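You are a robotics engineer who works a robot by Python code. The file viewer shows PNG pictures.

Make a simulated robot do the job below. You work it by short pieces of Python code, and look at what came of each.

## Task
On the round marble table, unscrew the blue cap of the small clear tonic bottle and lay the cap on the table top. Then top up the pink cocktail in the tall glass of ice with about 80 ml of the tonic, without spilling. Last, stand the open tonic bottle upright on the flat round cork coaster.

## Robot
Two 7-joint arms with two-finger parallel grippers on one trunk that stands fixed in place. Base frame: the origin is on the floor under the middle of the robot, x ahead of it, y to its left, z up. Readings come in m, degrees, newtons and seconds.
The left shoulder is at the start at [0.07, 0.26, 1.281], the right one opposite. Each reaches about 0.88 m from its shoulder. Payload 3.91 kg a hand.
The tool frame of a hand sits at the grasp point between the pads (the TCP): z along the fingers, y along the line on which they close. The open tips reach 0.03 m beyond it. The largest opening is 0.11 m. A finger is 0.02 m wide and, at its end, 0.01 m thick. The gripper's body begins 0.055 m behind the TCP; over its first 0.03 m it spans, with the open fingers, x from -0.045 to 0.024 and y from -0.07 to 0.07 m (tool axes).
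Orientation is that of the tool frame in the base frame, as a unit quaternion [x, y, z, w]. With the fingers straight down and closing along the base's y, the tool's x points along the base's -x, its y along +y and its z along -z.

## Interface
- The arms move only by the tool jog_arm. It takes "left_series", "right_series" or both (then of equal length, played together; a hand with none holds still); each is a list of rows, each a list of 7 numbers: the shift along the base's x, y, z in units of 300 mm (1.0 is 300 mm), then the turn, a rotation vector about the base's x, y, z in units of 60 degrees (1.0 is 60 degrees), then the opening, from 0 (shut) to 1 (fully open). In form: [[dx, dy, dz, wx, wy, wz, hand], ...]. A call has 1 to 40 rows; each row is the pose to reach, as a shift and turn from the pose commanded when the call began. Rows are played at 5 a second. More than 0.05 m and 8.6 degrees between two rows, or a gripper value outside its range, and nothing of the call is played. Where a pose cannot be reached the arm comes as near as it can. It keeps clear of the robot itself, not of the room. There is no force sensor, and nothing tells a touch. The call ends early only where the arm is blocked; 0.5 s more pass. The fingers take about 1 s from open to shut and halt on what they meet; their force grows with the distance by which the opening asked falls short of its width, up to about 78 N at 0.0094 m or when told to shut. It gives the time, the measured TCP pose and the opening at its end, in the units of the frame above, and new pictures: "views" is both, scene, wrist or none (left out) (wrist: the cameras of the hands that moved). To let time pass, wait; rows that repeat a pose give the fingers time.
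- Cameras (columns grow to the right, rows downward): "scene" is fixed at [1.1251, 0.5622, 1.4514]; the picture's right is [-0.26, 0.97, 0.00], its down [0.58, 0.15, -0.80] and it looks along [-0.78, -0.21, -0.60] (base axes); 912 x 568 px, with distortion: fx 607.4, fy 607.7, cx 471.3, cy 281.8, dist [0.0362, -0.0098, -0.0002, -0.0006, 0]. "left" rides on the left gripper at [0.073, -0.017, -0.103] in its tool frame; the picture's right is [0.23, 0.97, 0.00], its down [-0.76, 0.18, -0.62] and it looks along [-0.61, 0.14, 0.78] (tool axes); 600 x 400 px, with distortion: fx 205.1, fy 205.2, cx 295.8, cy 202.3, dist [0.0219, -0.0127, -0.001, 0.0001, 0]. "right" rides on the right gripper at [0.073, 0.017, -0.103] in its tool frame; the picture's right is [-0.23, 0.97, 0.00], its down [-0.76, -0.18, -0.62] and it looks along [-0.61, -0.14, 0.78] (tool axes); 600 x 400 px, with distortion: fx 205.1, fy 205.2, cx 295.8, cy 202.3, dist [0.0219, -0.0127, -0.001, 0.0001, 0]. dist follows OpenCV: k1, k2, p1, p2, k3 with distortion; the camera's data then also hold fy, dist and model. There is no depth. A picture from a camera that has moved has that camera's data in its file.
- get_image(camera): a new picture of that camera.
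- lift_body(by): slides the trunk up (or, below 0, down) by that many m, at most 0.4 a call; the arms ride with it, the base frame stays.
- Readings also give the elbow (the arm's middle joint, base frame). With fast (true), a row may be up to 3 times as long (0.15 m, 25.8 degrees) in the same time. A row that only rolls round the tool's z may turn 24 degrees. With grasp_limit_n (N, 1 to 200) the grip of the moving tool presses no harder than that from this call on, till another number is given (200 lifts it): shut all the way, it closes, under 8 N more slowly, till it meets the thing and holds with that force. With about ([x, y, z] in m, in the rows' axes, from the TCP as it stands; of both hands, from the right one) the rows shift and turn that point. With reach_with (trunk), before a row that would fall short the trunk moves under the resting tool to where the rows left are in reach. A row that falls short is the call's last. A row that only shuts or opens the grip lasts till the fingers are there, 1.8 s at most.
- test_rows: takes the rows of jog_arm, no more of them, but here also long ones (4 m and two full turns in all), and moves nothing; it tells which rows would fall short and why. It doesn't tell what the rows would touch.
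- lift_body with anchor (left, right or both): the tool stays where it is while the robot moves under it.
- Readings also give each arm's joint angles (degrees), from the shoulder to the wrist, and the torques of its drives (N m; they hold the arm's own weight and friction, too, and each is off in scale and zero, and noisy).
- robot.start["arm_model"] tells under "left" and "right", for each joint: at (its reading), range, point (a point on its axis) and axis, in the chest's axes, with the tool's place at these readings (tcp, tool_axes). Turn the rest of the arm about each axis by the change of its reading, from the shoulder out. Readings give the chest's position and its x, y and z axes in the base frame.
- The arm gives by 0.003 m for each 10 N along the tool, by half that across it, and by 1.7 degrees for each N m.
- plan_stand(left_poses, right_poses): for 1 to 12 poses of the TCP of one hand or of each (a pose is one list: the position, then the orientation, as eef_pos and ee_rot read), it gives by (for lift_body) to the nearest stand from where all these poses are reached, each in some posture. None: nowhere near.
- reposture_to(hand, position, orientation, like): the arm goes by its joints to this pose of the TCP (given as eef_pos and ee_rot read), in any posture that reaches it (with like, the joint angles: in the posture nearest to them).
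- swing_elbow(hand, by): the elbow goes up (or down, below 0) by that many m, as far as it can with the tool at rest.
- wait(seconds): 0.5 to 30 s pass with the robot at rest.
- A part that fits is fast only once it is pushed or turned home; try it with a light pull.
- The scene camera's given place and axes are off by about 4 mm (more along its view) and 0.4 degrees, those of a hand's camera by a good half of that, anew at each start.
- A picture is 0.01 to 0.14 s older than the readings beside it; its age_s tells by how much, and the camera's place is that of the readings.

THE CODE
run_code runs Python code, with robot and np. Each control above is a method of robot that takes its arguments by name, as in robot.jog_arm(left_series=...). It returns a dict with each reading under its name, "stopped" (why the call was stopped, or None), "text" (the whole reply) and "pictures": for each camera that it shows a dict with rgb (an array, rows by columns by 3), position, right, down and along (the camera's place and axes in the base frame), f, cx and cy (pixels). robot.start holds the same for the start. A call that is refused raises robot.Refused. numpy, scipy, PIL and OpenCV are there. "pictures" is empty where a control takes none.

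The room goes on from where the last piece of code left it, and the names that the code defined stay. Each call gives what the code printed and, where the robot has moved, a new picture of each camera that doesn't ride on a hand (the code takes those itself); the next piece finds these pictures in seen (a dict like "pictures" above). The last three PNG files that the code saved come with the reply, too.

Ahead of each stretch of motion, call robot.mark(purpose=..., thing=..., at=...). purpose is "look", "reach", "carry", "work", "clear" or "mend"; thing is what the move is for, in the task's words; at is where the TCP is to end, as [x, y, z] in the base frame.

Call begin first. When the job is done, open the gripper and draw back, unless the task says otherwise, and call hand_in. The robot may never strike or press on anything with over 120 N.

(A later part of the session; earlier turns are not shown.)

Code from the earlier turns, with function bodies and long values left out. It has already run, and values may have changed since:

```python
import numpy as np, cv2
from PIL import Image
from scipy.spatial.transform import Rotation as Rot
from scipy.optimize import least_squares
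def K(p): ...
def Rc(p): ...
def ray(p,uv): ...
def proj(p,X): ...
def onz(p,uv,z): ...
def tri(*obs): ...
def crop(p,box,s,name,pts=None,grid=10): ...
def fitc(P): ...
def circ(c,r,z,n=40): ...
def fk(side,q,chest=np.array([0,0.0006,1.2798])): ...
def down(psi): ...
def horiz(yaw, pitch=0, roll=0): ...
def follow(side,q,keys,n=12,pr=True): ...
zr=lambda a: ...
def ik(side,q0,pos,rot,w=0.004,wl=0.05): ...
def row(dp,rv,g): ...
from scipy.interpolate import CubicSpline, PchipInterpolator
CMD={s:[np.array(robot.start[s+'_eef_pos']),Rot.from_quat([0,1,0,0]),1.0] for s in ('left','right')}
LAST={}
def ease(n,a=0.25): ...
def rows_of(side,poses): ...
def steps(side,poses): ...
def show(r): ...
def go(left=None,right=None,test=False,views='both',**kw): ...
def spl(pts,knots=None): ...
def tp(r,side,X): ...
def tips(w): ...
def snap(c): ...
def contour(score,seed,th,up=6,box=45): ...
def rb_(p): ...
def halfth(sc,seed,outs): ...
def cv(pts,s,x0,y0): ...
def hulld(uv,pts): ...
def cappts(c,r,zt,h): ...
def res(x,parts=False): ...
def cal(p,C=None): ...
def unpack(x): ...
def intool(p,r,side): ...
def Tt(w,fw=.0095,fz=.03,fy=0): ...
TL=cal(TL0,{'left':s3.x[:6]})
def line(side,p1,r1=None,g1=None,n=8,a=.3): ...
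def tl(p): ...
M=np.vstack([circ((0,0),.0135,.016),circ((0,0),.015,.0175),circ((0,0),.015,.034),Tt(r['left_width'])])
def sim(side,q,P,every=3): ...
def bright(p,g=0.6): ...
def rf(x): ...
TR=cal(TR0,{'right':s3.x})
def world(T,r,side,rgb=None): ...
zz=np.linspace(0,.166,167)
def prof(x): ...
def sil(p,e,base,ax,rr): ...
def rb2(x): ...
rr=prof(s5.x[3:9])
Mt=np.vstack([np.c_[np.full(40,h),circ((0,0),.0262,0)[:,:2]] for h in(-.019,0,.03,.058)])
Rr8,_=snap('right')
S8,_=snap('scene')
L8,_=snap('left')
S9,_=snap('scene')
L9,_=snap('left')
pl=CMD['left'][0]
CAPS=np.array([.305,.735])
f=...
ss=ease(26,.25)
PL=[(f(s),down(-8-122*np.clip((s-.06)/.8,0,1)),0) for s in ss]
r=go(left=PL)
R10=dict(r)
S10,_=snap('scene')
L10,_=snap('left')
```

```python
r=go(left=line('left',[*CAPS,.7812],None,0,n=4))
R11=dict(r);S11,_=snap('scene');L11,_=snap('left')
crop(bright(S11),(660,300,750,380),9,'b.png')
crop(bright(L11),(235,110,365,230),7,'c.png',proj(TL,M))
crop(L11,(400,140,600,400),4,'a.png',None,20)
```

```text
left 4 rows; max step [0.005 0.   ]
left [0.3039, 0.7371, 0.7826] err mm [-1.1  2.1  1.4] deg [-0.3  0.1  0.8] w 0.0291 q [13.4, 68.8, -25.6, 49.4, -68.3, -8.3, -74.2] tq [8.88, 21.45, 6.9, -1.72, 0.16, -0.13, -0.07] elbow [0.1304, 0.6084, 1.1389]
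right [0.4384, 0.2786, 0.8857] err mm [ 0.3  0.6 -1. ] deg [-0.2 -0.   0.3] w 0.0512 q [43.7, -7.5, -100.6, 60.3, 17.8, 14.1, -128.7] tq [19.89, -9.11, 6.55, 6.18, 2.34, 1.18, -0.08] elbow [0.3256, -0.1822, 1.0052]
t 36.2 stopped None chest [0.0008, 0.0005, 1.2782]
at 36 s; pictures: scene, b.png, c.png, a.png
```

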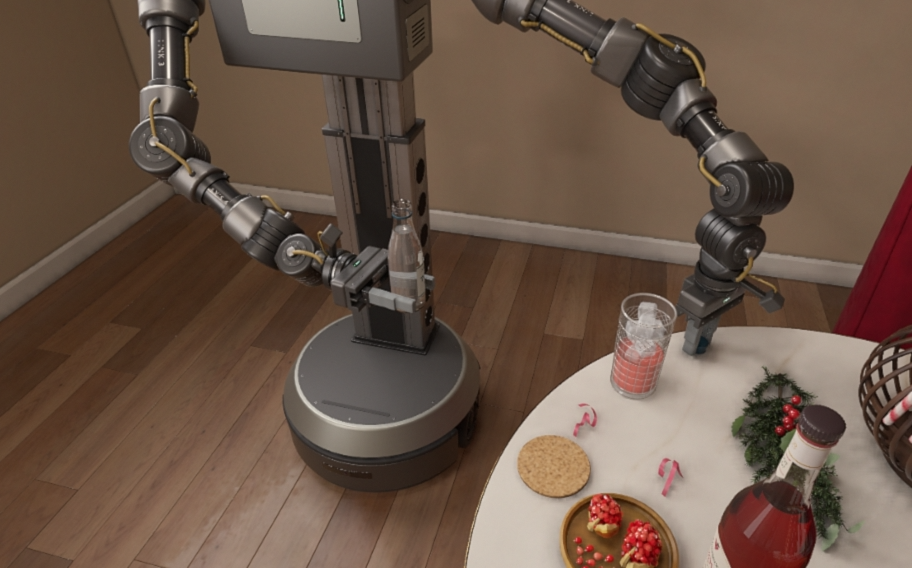

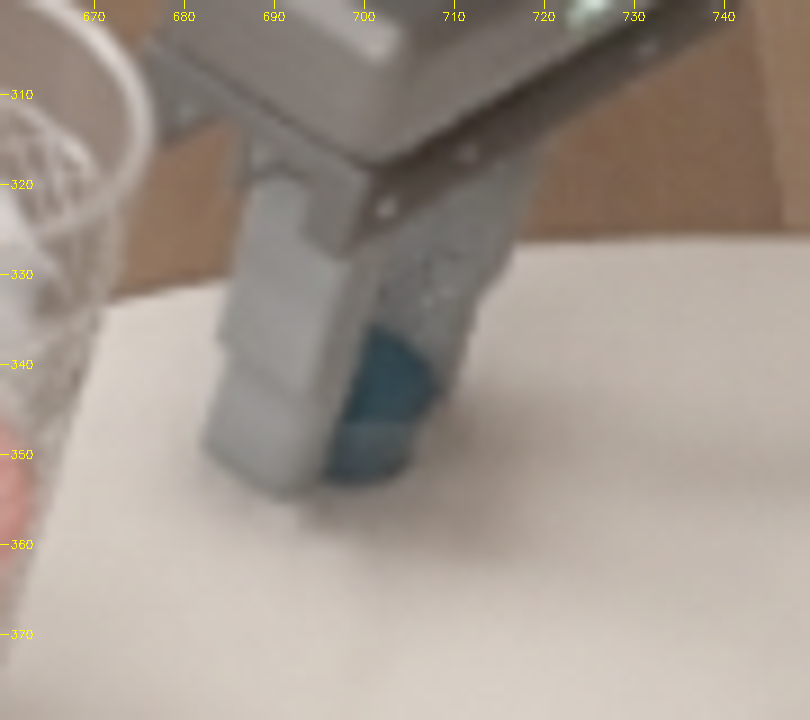

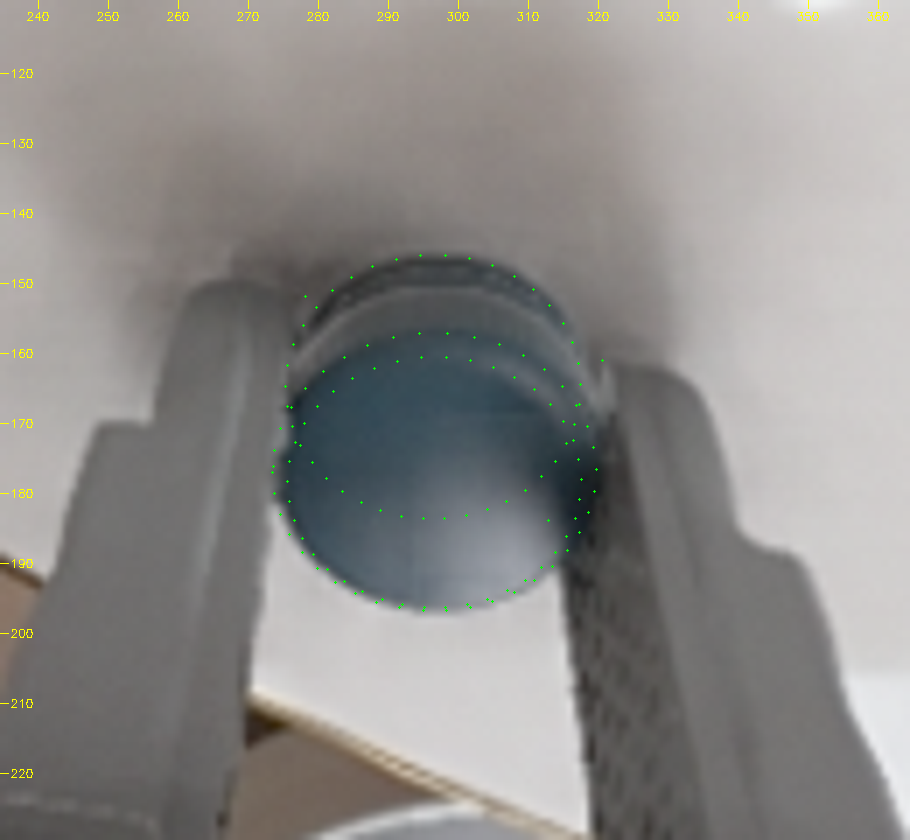

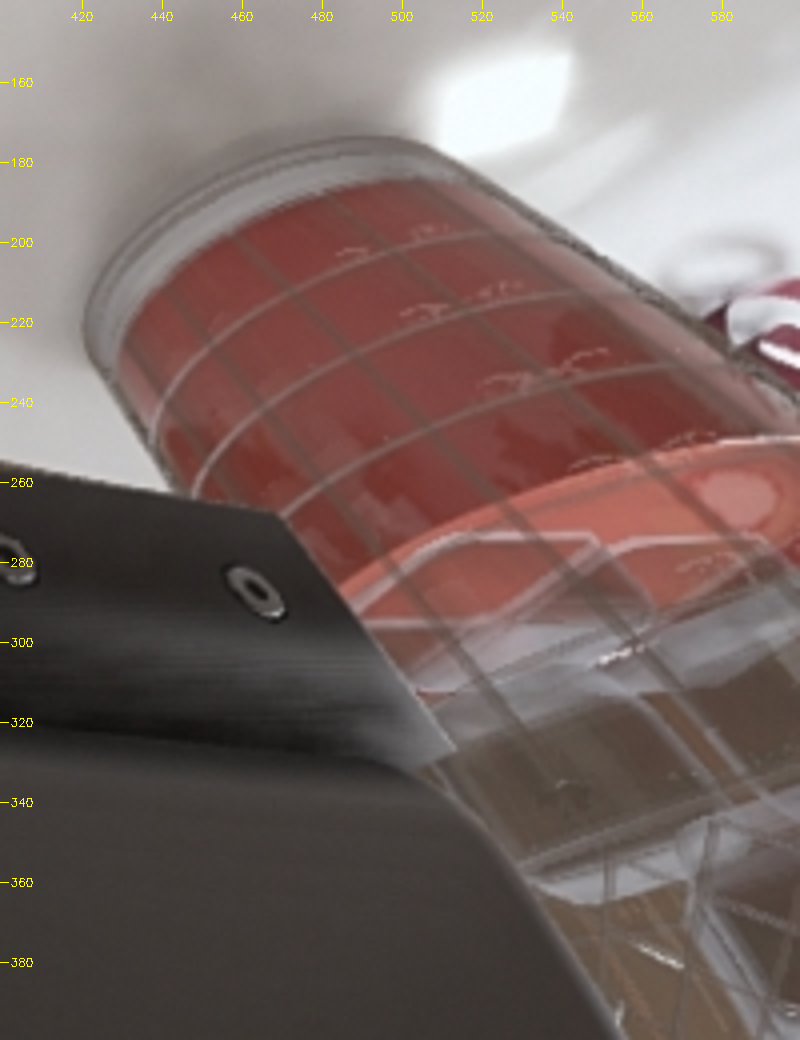

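```python
G=np.array([.4108,.637]);GZ=.8995;ZT=.7495;KO=np.array([.5983,.539])
def boxpts(xr,yr,zr_,n=5): return np.array([[x,y,z] for x in np.linspace(*xr,n) for y in np.linspace(*yr,n+2) for z in np.linspace(*zr_,n)])
def handpts(w): return np.vstack([boxpts((-.045,.028),(-.072,.072),(-.12,-.055)),boxpts((-.045,.045),(-.045,.045),(-.24,-.12)),boxpts((.055,.095),(-.04,.0),(-.13,-.085),3),boxpts((-.01,.01),(w/2,w/2+.02),(-.055,.03),3),boxpts((-.01,.01),(-w/2-.02,-w/2),(-.055,.03),3)])
def cyl(X,c,r,z0,z1):
    dr=np.linalg.norm(X[:,:2]-c,axis=1)-r;dz=np.maximum(X[:,2]-z1,z0-X[:,2])
    return np.where((dr<0)&(dz<0),np.maximum(dr,dz),np.hypot(np.maximum(dr,0),np.maximum(dz,0))).min()
def clear(P,extra=None):
    for i,(p,r_,g) in enumerate(P):
        X=p+r_.apply(handpts(max(g*.11,.03)))
        print(i,np.round(p,3),'glass %.3f table %.3f lantern %.3f'%(cyl(X,G,.039,ZT,GZ),cyl(X,np.array([.696,.953]),.5,.7,ZT),cyl(X,np.array([.45,1.05]),.16,ZT,1.2)),'' if extra is None else extra(p,r_,X))
YL=-55;dL=np.array([np.cos(np.radians(YL)),np.sin(np.radians(YL)),0])
BA=np.array([.4386,.2785,.859])   # bottle base in the right hand
HG=.078;ZG=.005
tL=BA+[0,0,HG]-ZG*dL
pl=np.array([*CAPS,.780]);rl=CMD['left'][1];rv=(horiz(YL)*rl.inv()).as_rotvec();print(np.degrees(np.linalg.norm(rv)))
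f=spl([pl,pl+[0,0,.04],[.295,.715,.89],[.285,.60,.96],[.325,.445,.95],tL-.075*dL],[0,.08,.22,.48,.8,1])
ss=ease(24,.25)
PL=[(pl,rl,.3),(pl,rl,.45)]+[(f(s),Rot.from_rotvec(rv*np.clip((s-.08)/.84,0,1))*rl,.45+.37*np.clip((s-.15)/.5,0,1)) for s in ss]
clear(PL,lambda p,r_,X:'bottle %.3f'%cyl(X,BA[:2],.027,.859,1.04))
go(left=PL,test=True)
q=sim('left',np.array(LAST['left_joint angles']),PL)
# volume kept in the tilted bottle
zi=np.linspace(0,.18,361);ro=np.interp(zi,np.r_[zz,.18],np.r_[rr,.0128])
def inner(wall,zb): 
    ri=np.maximum(ro-wall,.0098);ri[zi<zb]=0;return ri
def vol(ri,th,h):
    # volume below the plane  z cos(th) - x sin(th) = h  (x toward the low side)
    th=np.radians(th);x0=(zi*np.cos(th)-h)/max(np.sin(th),1e-9);r=np.maximum(ri,1e-9);u=np.clip(x0/r,-1,1)
    return np.trapezoid(r*r*(np.arccos(u)-u*np.sqrt(1-u*u)),zi)*1e6
def kept(ri,th,head=0): return vol(ri,th,.18*np.cos(np.radians(th))-ri[-1]*np.sin(np.radians(th))+head)
for wall,zb in((.0025,.007),(.003,.008),(.002,.010)):
    ri=inner(wall,zb);v0=vol(ri,0,.1365);print(wall,round(v0,1),{t:round(v0-kept(ri,t)) for t in(65,70,72,74,76,78,80,82,83,84,85,86,88,90)})
```

```text
129.0065716046778
0 [0.305 0.735 0.78 ] glass 0.033 table 0.000 lantern 0.085 bottle 0.364
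1 [0.305 0.735 0.78 ] glass 0.033 table 0.000 lantern 0.085 bottle 0.364
2 [0.305 0.735 0.783] glass 0.033 table 0.004 lantern 0.085 bottle 0.364
3 [0.305 0.735 0.793] glass 0.033 table 0.014 lantern 0.085 bottle 0.364
4 [0.305 0.735 0.808] glass 0.033 table 0.029 lantern 0.085 bottle 0.364
5 [0.305 0.735 0.829] glass 0.035 table 0.048 lantern 0.086 bottle 0.364
6 [0.301 0.73  0.854] glass 0.042 table 0.070 lantern 0.094 bottle 0.363
7 [0.297 0.72  0.88 ] glass 0.049 table 0.091 lantern 0.107 bottle 0.361
8 [0.294 0.709 0.899] glass 0.043 table 0.108 lantern 0.121 bottle 0.357
9 [0.291 0.691 0.918] glass 0.041 table 0.124 lantern 0.141 bottle 0.350
10 [0.288 0.667 0.936] glass 0.055 table 0.139 lantern 0.166 bottle 0.329
11 [0.286 0.641 0.95 ] glass 0.073 table 0.152 lantern 0.193 bottle 0.304
12 [0.285 0.615 0.958] glass 0.069 table 0.160 lantern 0.219 bottle 0.278
13 [0.285 0.591 0.96 ] glass 0.061 table 0.161 lantern 0.243 bottle 0.255
14 [0.288 0.567 0.959] glass 0.056 table 0.162 lantern 0.264 bottle 0.233
15 [0.293 0.542 0.958] glass 0.057 table 0.164 lantern 0.281 bottle 0.211
16 [0.299 0.518 0.956] glass 0.066 table 0.167 lantern 0.294 bottle 0.190
17 [0.307 0.493 0.954] glass 0.084 table 0.171 lantern 0.307 bottle 0.171
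18 [0.316 0.467 0.952] glass 0.093 table 0.167 lantern 0.317 bottle 0.154
19 [0.326 0.442 0.95 ] glass 0.096 table 0.165 lantern 0.319 bottle 0.136
20 [0.339 0.417 0.947] glass 0.093 table 0.164 lantern 0.320 bottle 0.115
21 [0.354 0.394 0.944] glass 0.088 table 0.159 lantern 0.321 bottle 0.094
22 [0.369 0.373 0.941] glass 0.095 table 0.157 lantern 0.329 bottle 0.070
23 [0.382 0.357 0.939] glass 0.100 table 0.156 lantern 0.340 bottle 0.053
24 [0.39  0.347 0.938] glass 0.100 table 0.155 lantern 0.346 bottle 0.043
25 [0.393 0.344 0.937] glass 0.099 table 0.154 lantern 0.349 bottle 0.040
left 26 rows; max step [0.03 7.82]
every row is in reach
0 [0.305 0.735 0.78 ] [ 14.  68. -26.  49. -68.  -9. -75.] [0.13 0.61 1.14] 0.0
3 [0.305 0.735 0.793] [ 12.  70. -26.  52. -68.  -8. -73.] [0.13 0.61 1.15] 0.0
6 [0.301 0.73  0.854] [ -8.  88. -29.  76. -47.   9. -57.] [0.09 0.64 1.25] 0.1
9 [0.291 0.691 0.918] [ -1. 107. -66.  96.   4.  14. -52.] [0.08 0.63 1.36] 0.0
12 [0.285 0.615 0.958] [  4. 110. -83. 109.  32.  14. -69.] [0.07 0.63 1.38] 0.0
15 [0.293 0.542 0.958] [  5. 102. -90. 111.  49.  20. -88.] [0.07 0.64 1.33] 0.0
18 [0.316 0.467 0.952] [   7.   92.  -88.  109.   53.   30. -105.] [0.07 0.64 1.26] 0.0
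21 [0.354 0.394 0.944] [  14.   80.  -85.  103.   46.   41. -120.] [0.1  0.63 1.19] 0.0
24 [0.39  0.347 0.938] [  20.   75.  -84.  104.   38.   37. -124.] [0.12 0.62 1.16] 0.0
25 [0.393 0.344 0.937] [  20.   74.  -84.  104.   38.   37. -125.] [0.12 0.62 1.16] 0.0
0.0025 201.7 {65: -8, 70: -2, 72: 3, 74: 9, 76: 18, 78: 30, 80: 48, 82: 69, 83: 80, 84: 91, 85: 102, 86: 114, 88: 136, 90: 157}
0.003 191.1 {65: -8, 70: -3, 72: 1, 74: 7, 76: 15, 78: 26, 80: 42, 82: 62, 83: 73, 84: 84, 85: 95, 86: 106, 88: 127, 90: 148}
0.002 205.3 {65: -8, 70: -1, 72: 4, 74: 12, 76: 21, 78: 35, 80: 53, 82: 74, 83: 85, 84: 97, 85: 108, 86: 119, 88: 141, 90: 162}
at 36 s; pictures: scene
```

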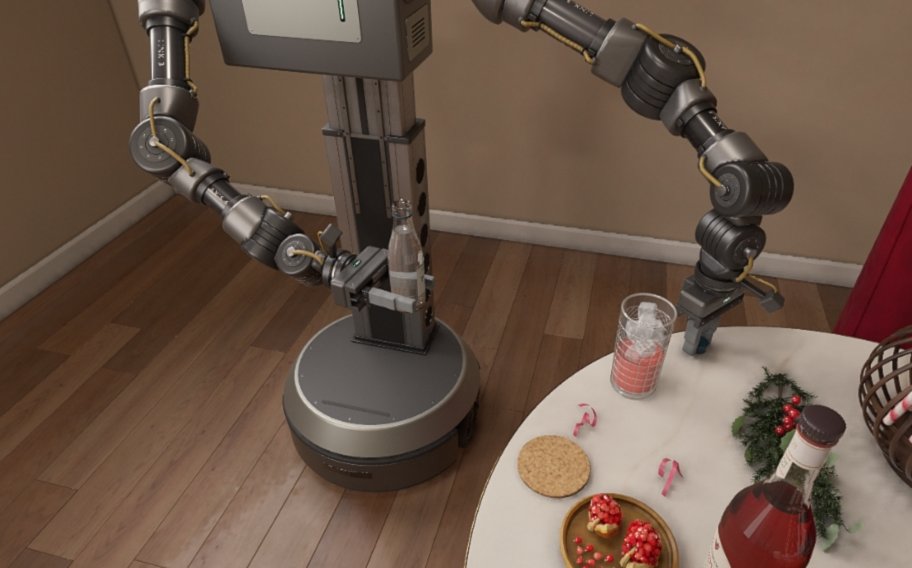

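```python
robot.mark(purpose='clear',thing='blue cap, left on the table',at=[*CAPS,.80])
go(left=PL[:2],views='none')
robot.mark(purpose='reach',thing='open tonic bottle, to take it from the right hand',at=list(tL))
r=go(left=PL[2:])
R12=dict(r);S12,_=snap('scene');L12,_=snap('left');Rr12,_=snap('right')
crop(bright(S12),(600,280,740,410),7,'b.png')
WL12=world(TL,R12,'left',L12)
def bmodel(base,ax=np.array([0,0,1.]),hs=(0.008,.04,.078,.10,.115,.13,.145,.165,.18)):
    Rb=Rot.align_vectors([ax],[[0,0,1]])[0]
    return np.vstack([base+Rb.apply(circ((0,0),np.interp(h,zi,ro),h,36)) for h in hs])
crop(WL12,(190,0,410,260),4,'a.png',proj(WL12,bmodel(BA)),20)
```

```text
left 2 rows; max step [0.001 0.   ]
left [0.3051, 0.7365, 0.7807] err mm [0.1 1.5 0.7] deg [-0.2  0.2 -0.1] w 0.05 q [13.7, 68.5, -26.1, 49.1, -68.1, -8.5, -75.2] tq [9.31, 20.65, 6.35, -2.17, 0.16, -0.13, -0.16] elbow [0.1337, 0.6066, 1.1398]
right [0.4383, 0.2785, 0.8858] err mm [ 0.2  0.5 -0.9] deg [-0.  -0.   0.1] w 0.0512 q [43.7, -7.5, -100.6, 60.3, 17.8, 14.1, -128.7] tq [19.97, -9.47, 6.62, 6.13, 2.35, 1.15, -0.12] elbow [0.3256, -0.1822, 1.0052]
t 36.8 stopped None chest [0.0007, 0.0005, 1.2782]
left 24 rows; max step [0.03 7.82]
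left [0.3944, 0.3441, 0.937] err mm [1.7 0.1 0. ] deg [ 0.  -0.1  0. ] w 0.0901 q [12.8, 73.9, -73.7, 104.3, 33.7, 37.3, -126.2] tq [7.84, 15.75, 6.86, 1.63, 1.94, 0.3, -0.15] elbow [0.1074, 0.6167, 1.1509]
right [0.4384, 0.2785, 0.8857] err mm [ 0.3  0.5 -1. ] deg [-0.1  0.   0.2] w 0.0512 q [43.6, -7.7, -100.9, 59.8, 18.2, 14.4, -128.4] tq [19.9, -9.64, 6.48, 5.94, 2.34, 1.16, -0.1] elbow [0.3207, -0.1769, 1.0089]
t 42.1 stopped None chest [-0.0001, 0.0011, 1.2797]
at 42 s; pictures: scene, b.png, a.png
```

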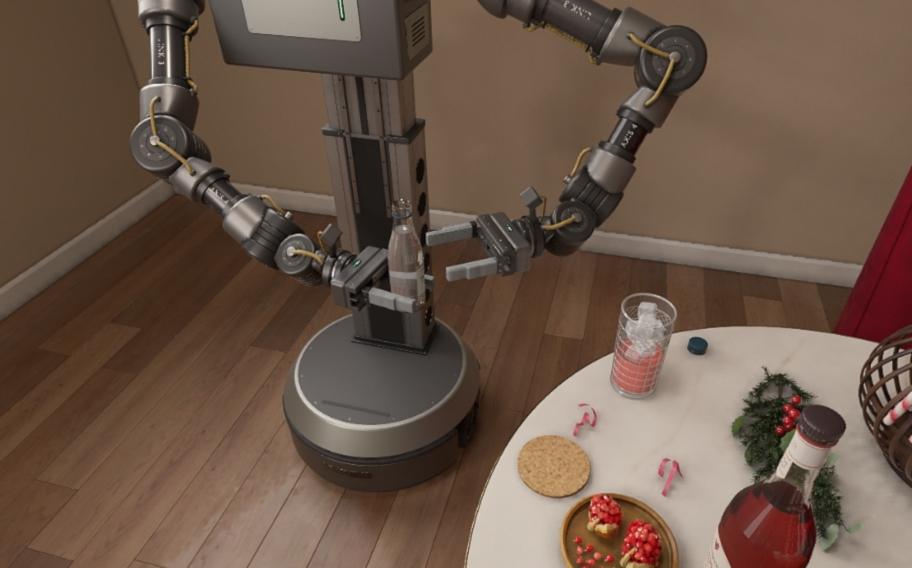

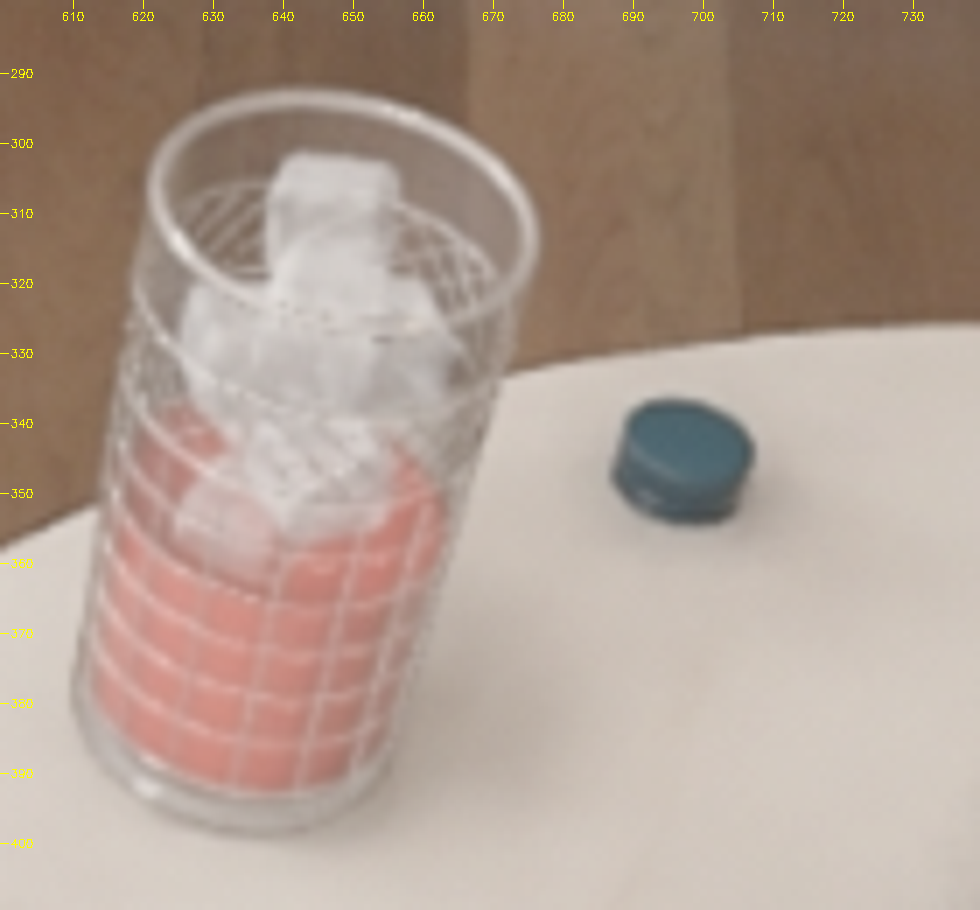

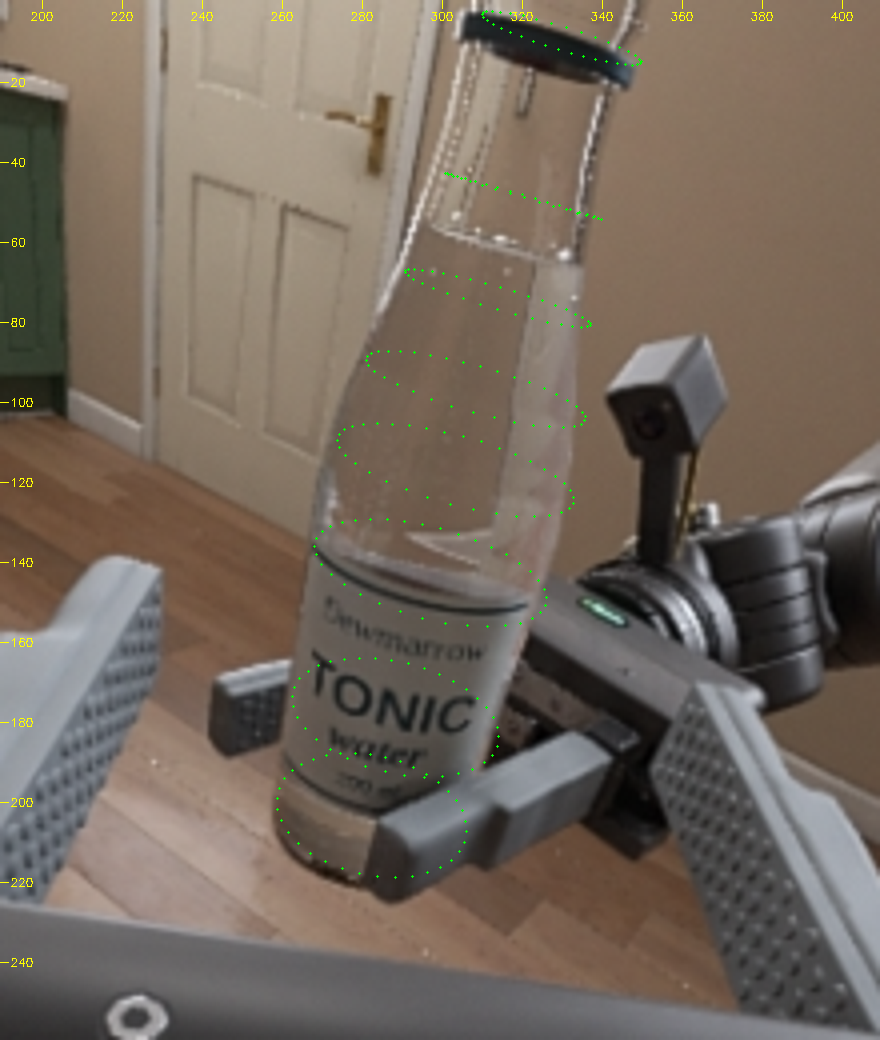

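```python
acc=[snap('left')[0]['rgb'].astype(float) for _ in range(4)]
L12a=dict(WL12);L12a['rgb']=np.mean(acc,0).astype(np.uint8)
crop(L12a,(265,0,365,115),10,'a.png')
crop(L12a,(245,105,345,230),9,'b.png')
```

```text
at 42 s; pictures: a.png, b.png
```

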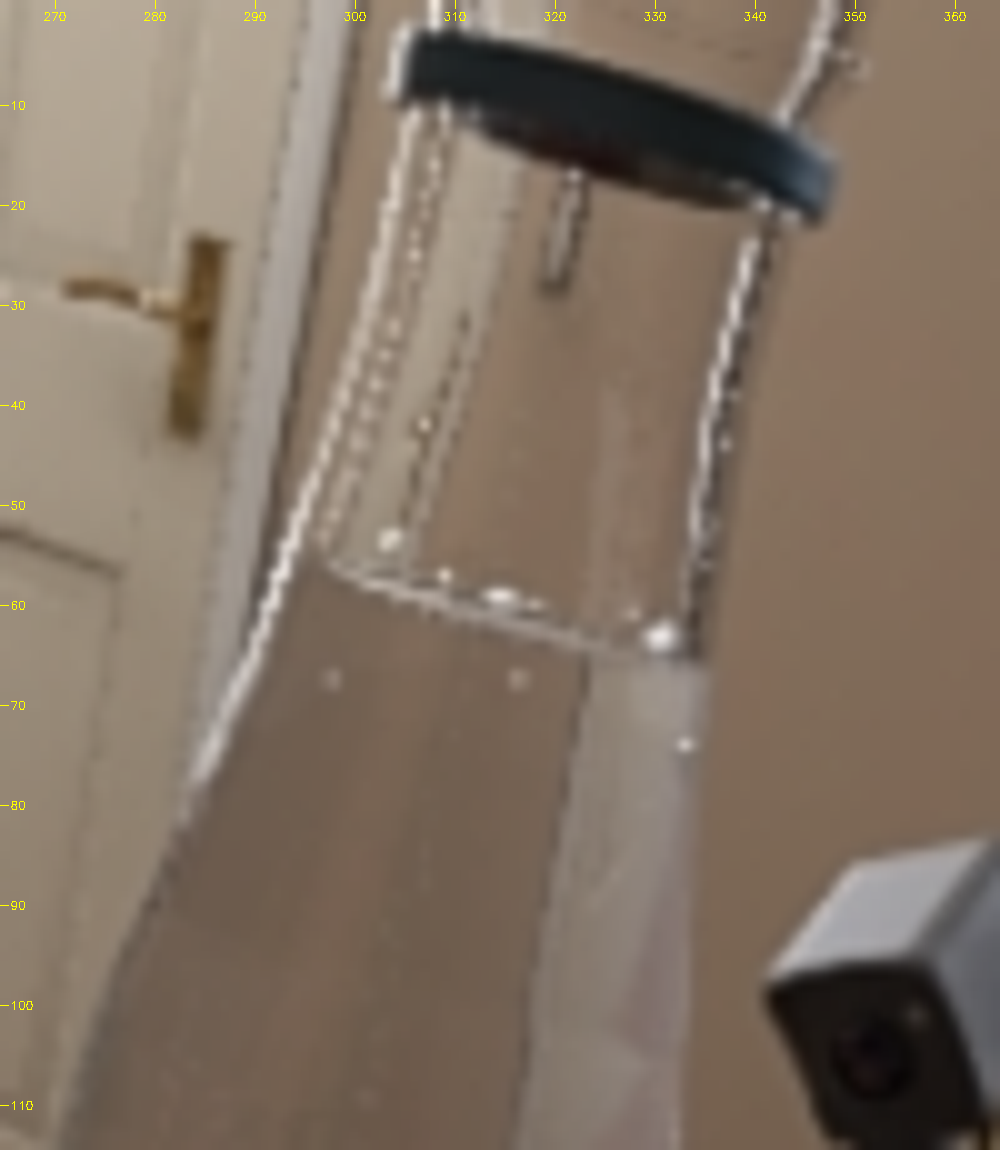

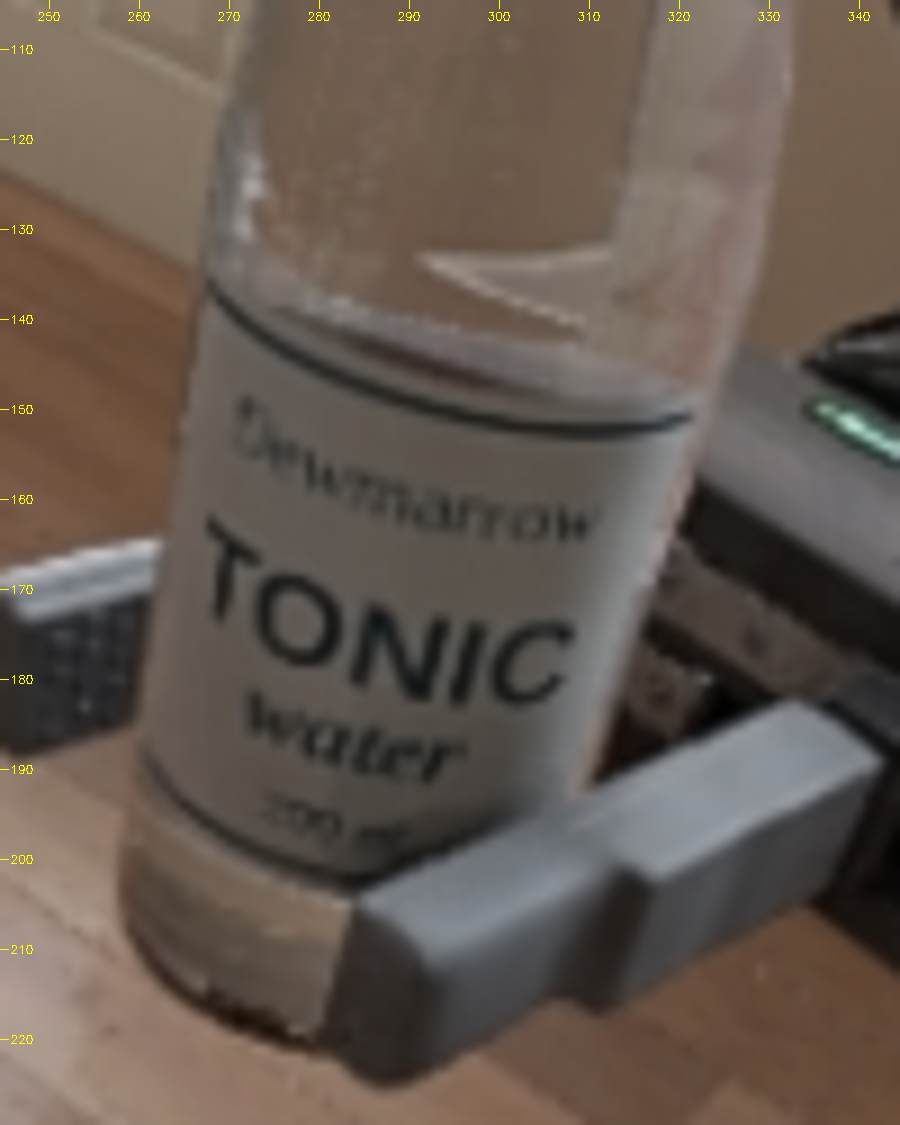

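```python
e1=cv([(400,120),(378,230),(350,350),(312,470),(272,570),(232,680),(190,790),(150,895),(108,990),(75,1090),(58,1145),(785,240),(755,340),(730,460),(712,580),(703,700),(697,830),(692,960),(685,1080)],10,265,0)
e2=cv([(225,90),(208,220),(188,370),(166,520),(140,700),(121,830),(792,80),(772,220),(738,340),(695,480),(650,610),(603,745)],9,245,105)
eb=cv([(119,900),(150,965),(210,1015),(290,1047)],9,245,105)
zk=np.array([0,.008,.080,.09,.10,.11,.12,.13,.14,.15,.165])
def prof(x): return PchipInterpolator(zk,[x[0]-.003,x[0],x[0],*x[1:9]])(zz)
yL=np.cross(dL,[0,0,1.])  # tool y of the left hand
def rb3(x):
    base=BA+x[0]*yL+x[1]*dL+[0,0,x[2]];ax=np.array([0,0,1.])+x[3]*yL;ax/=np.linalg.norm(ax);r_=prof(x[4:])
    return np.r_[sil(WL12,np.vstack([e1,e2]),base,ax,r_)/.0004,sil(WL12,eb,base,ax,r_)/.001,x[1]/.002,x[2]/.002,(x[4]-.0261)/.0003,np.diff(x[4:],3)/.002]
s6=least_squares(rb3,np.r_[0,0,0,0,.0261,.0258,.0248,.023,.0205,.0175,.015,.0135,.013],x_scale=.001,loss='soft_l1');print(np.round(s6.x,4),np.degrees(s6.x[3]));print(np.round(s6.fun,1))
b12=BA+s6.x[0]*yL+s6.x[1]*dL+[0,0,s6.x[2]]
def atplane(p,uv,c):
    o,d=ray(p,uv);nn=(c-o)*[1,1,0];nn/=np.linalg.norm(nn);return o+d*((c-o)@nn)/(d@nn)
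a,b=[atplane(WL12,uv,b12) for uv in cv([(325,565),(690,662)],10,265,0)];print('surface',a-b12,b-b12,np.linalg.norm(a-b)/2)
a,b=[atplane(WL12,uv,b12) for uv in cv([(398,65),(832,190)],10,265,0)];print('ring',a-b12,b-b12,np.linalg.norm(a-b)/2)
CS12=cal(S12)
for nm,uv in(('mouth',(401.5,203.5)),('ring',(401.5,213.3)),('surf',(402.6,228.8))): print(nm,atplane(CS12,uv,BA)-BA)
acc=np.mean([snap('scene')[0]['rgb'].astype(float) for _ in range(4)],0);q=dict(CS12);q['rgb']=acc.astype(np.uint8)
crop(bright(q),(380,190,425,240),18,'a.png',proj(CS12,np.vstack([circ(BA,.013,BA[2]+.18),circ(BA,.0145,BA[2]+.163)])),5)
```

```text
[-0.0014 -0.0003  0.0006 -0.0054  0.026   0.0259  0.0246  0.0225  0.0198
  0.0172  0.0147  0.013   0.0126] -0.30684853836491927
[ 0.9  0.8  0.9  0.6  1.   0.2 -0.4 -1.2 -0.4 -0.5 -0.8 -0.7 -1.4 -0.4
 -1.2 -0.7 -0.2  0.5  0.6  0.5 -0.8 -0.9 -0.6 -0.3  0.   0.7  0.5  0.2
  0.9  0.4 -0.2  0.6  0.6  0.  -0.2 -0.2  0.3 -0.5  0.3  0.1  0.3  0.1
  0.3  0.2]
surface [0.01156945 0.00655445 0.13678086] [-0.01144909 -0.00648626  0.13729599] 0.013230443778651457
ring [0.01275017 0.00722336 0.16236651] [-0.01176648 -0.00666607  0.16273676] 0.014090061594303522
mouth [-0.00125795  0.00302632  0.17794199]
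ring [-0.00082601  0.00198717  0.16240469]
surf [-0.00072199  0.00173692  0.13698443]
at 42 s; pictures: a.png
```

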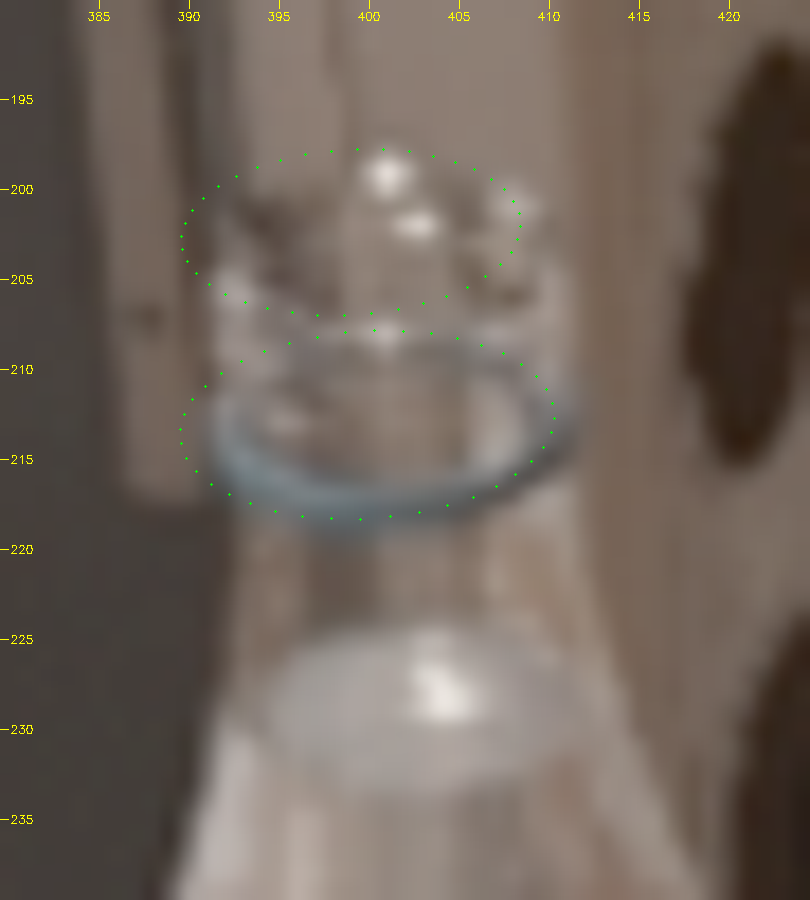

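```python
tgt=tL-.0018*yL+[0,0,.0005]
PL=line('left',tgt-.6*(np.array(R12['left_eef_pos'])-CMD['left'][0]),None,.66,n=7)
go(left=PL,test=True)
robot.mark(purpose='reach',thing='open tonic bottle, to take it from the right hand',at=list(tgt))
r=go(left=PL)
R13=dict(r);S13,_=snap('scene');L13,_=snap('left')
def btool(zg=ZG,hg=HG,y=0,hs=(.02,.04,.06,.078,.10,.115,.13,.145)): return np.vstack([np.c_[np.full(40,h-hg),circ((y,zg),np.interp(h,zi,ro),0)[:,:2]] for h in hs])
crop(L13,(200,0,410,260),4,'a.png',proj(TL,np.vstack([btool(),Tt(r['left_width'])])),20)
crop(bright(S13),(340,180,490,325),6,'b.png')
```

```text
left 7 rows; max step [0.014 0.   ]
every row is in reach
left 7 rows; max step [0.014 0.   ]
left [0.4362, 0.2832, 0.9376] err mm [ 0.  -0.4  0.1] deg [-0.2  0.   0.1] w 0.073 q [19.2, 66.7, -72.7, 105.9, 25.1, 28.6, -129.3] tq [10.3, 13.51, 7.67, 2.0, 2.02, 0.36, -0.16] elbow [0.1379, 0.5936, 1.1145]
right [0.4385, 0.2785, 0.8857] err mm [ 0.4  0.5 -1. ] deg [-0.  -0.   0.1] w 0.0512 q [43.7, -7.6, -100.9, 59.8, 18.2, 14.4, -128.4] tq [20.03, -9.47, 6.4, 6.04, 2.34, 1.12, -0.09] elbow [0.3207, -0.1769, 1.0089]
t 44.4 stopped None chest [-0.0001, 0.0011, 1.2796]
at 44 s; pictures: scene, a.png, b.png
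```

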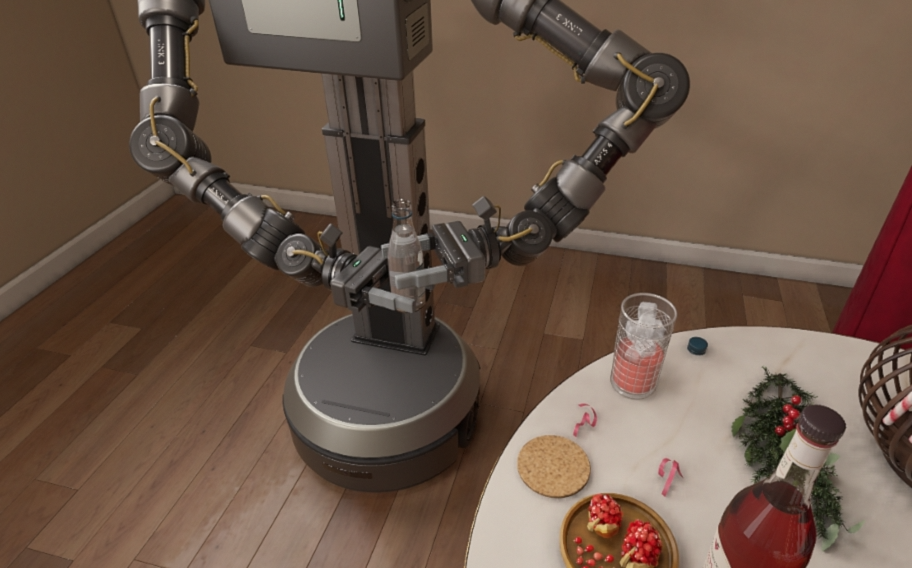

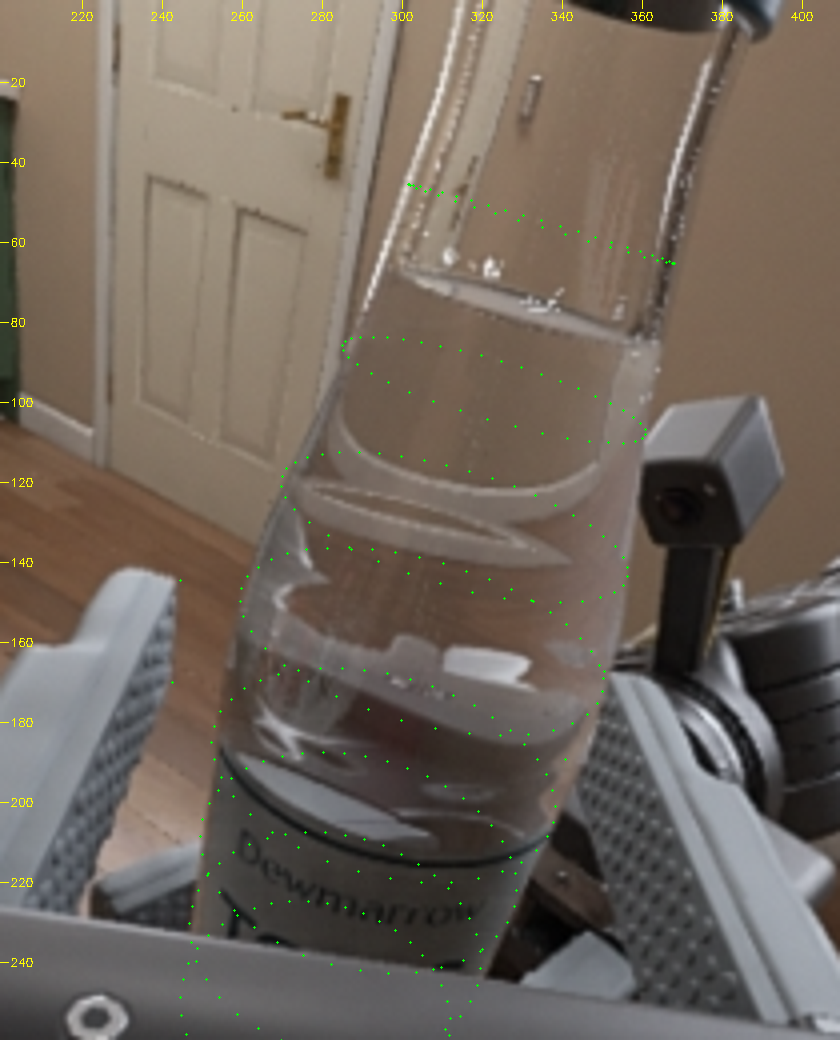

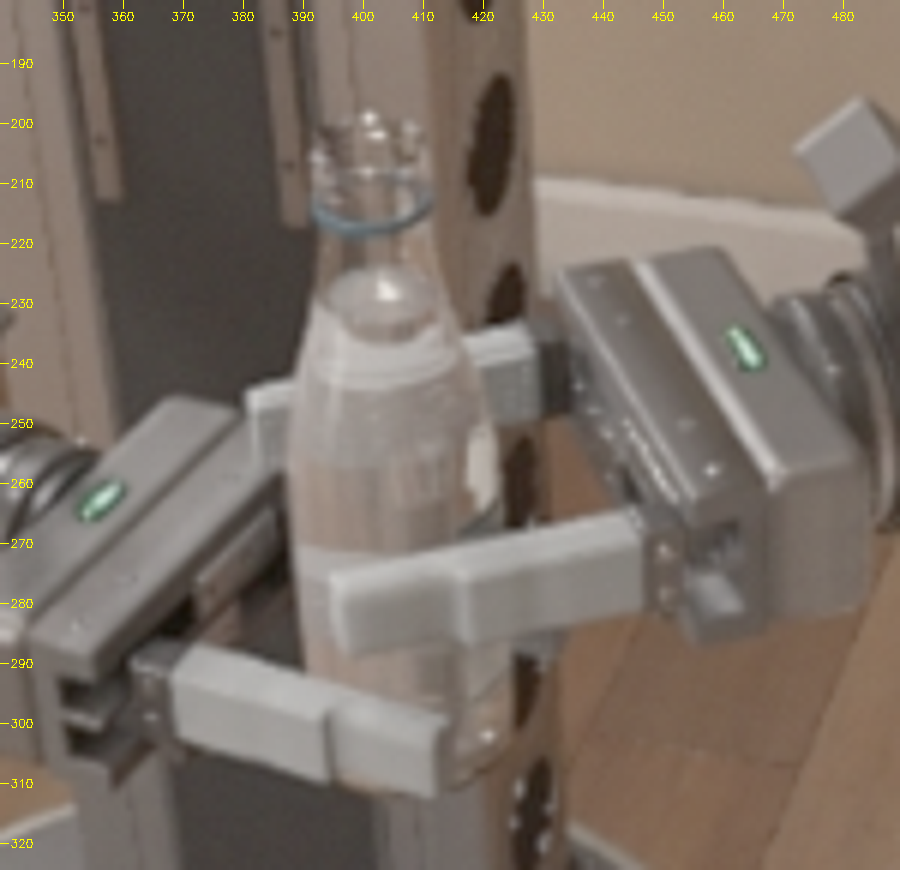

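```python
pc,rc,_=CMD['left']
r=go(left=[(pc,rc,.52),(pc,rc,0)],grasp_limit_n=55)
R14=dict(r);S14,_=snap('scene');L14,_=snap('left')
crop(L14,(200,0,410,260),4,'a.png',proj(TL,np.vstack([btool(),Tt(r['left_width'])])),20)
# level of the cocktail before the pour
def gmodel(zs,r=.033): return np.vstack([circ(G,r,z,60) for z in zs])
WL11=world(TL,R11,'left',L11);WL10=world(TL,R10,'left',L10)
crop(WL10,(400,140,600,330),5,'b.png',proj(WL10,np.vstack([circ(G,.0352,.751,60),circ(G,.0315,.760,60),circ(G,.0335,.812,60)])),20)
crop(bright(cal(S14)),(600,280,690,410),8,'c.png',proj(cal(S14),np.vstack([circ(G,.0352,.751,60),circ(G,.0335,.812,60),circ(G,.0372,GZ,60)])))
```

```text
left 2 rows; max step [0. 0.]
left [0.4363, 0.2827, 0.9375] err mm [ 0.1 -0.9  0. ] deg [-0.2  0.   0.1] w 0.051 q [19.2, 66.6, -72.7, 105.9, 25.0, 28.5, -129.3] tq [9.52, 13.46, 7.83, 2.45, 2.05, 0.45, -0.13] elbow [0.1379, 0.5936, 1.1145]
right [0.4387, 0.2782, 0.8857] err mm [ 0.6  0.2 -1. ] deg [-0.1 -0.1  0.2] w 0.0512 q [43.7, -7.6, -100.9, 59.8, 18.2, 14.4, -128.4] tq [19.13, -9.91, 6.38, 6.03, 2.26, 1.15, -0.06] elbow [0.3207, -0.1769, 1.0089]
t 46.1 stopped None chest [-0.0001, 0.0011, 1.2796]
at 46 s; pictures: scene, a.png, b.png, c.png
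```

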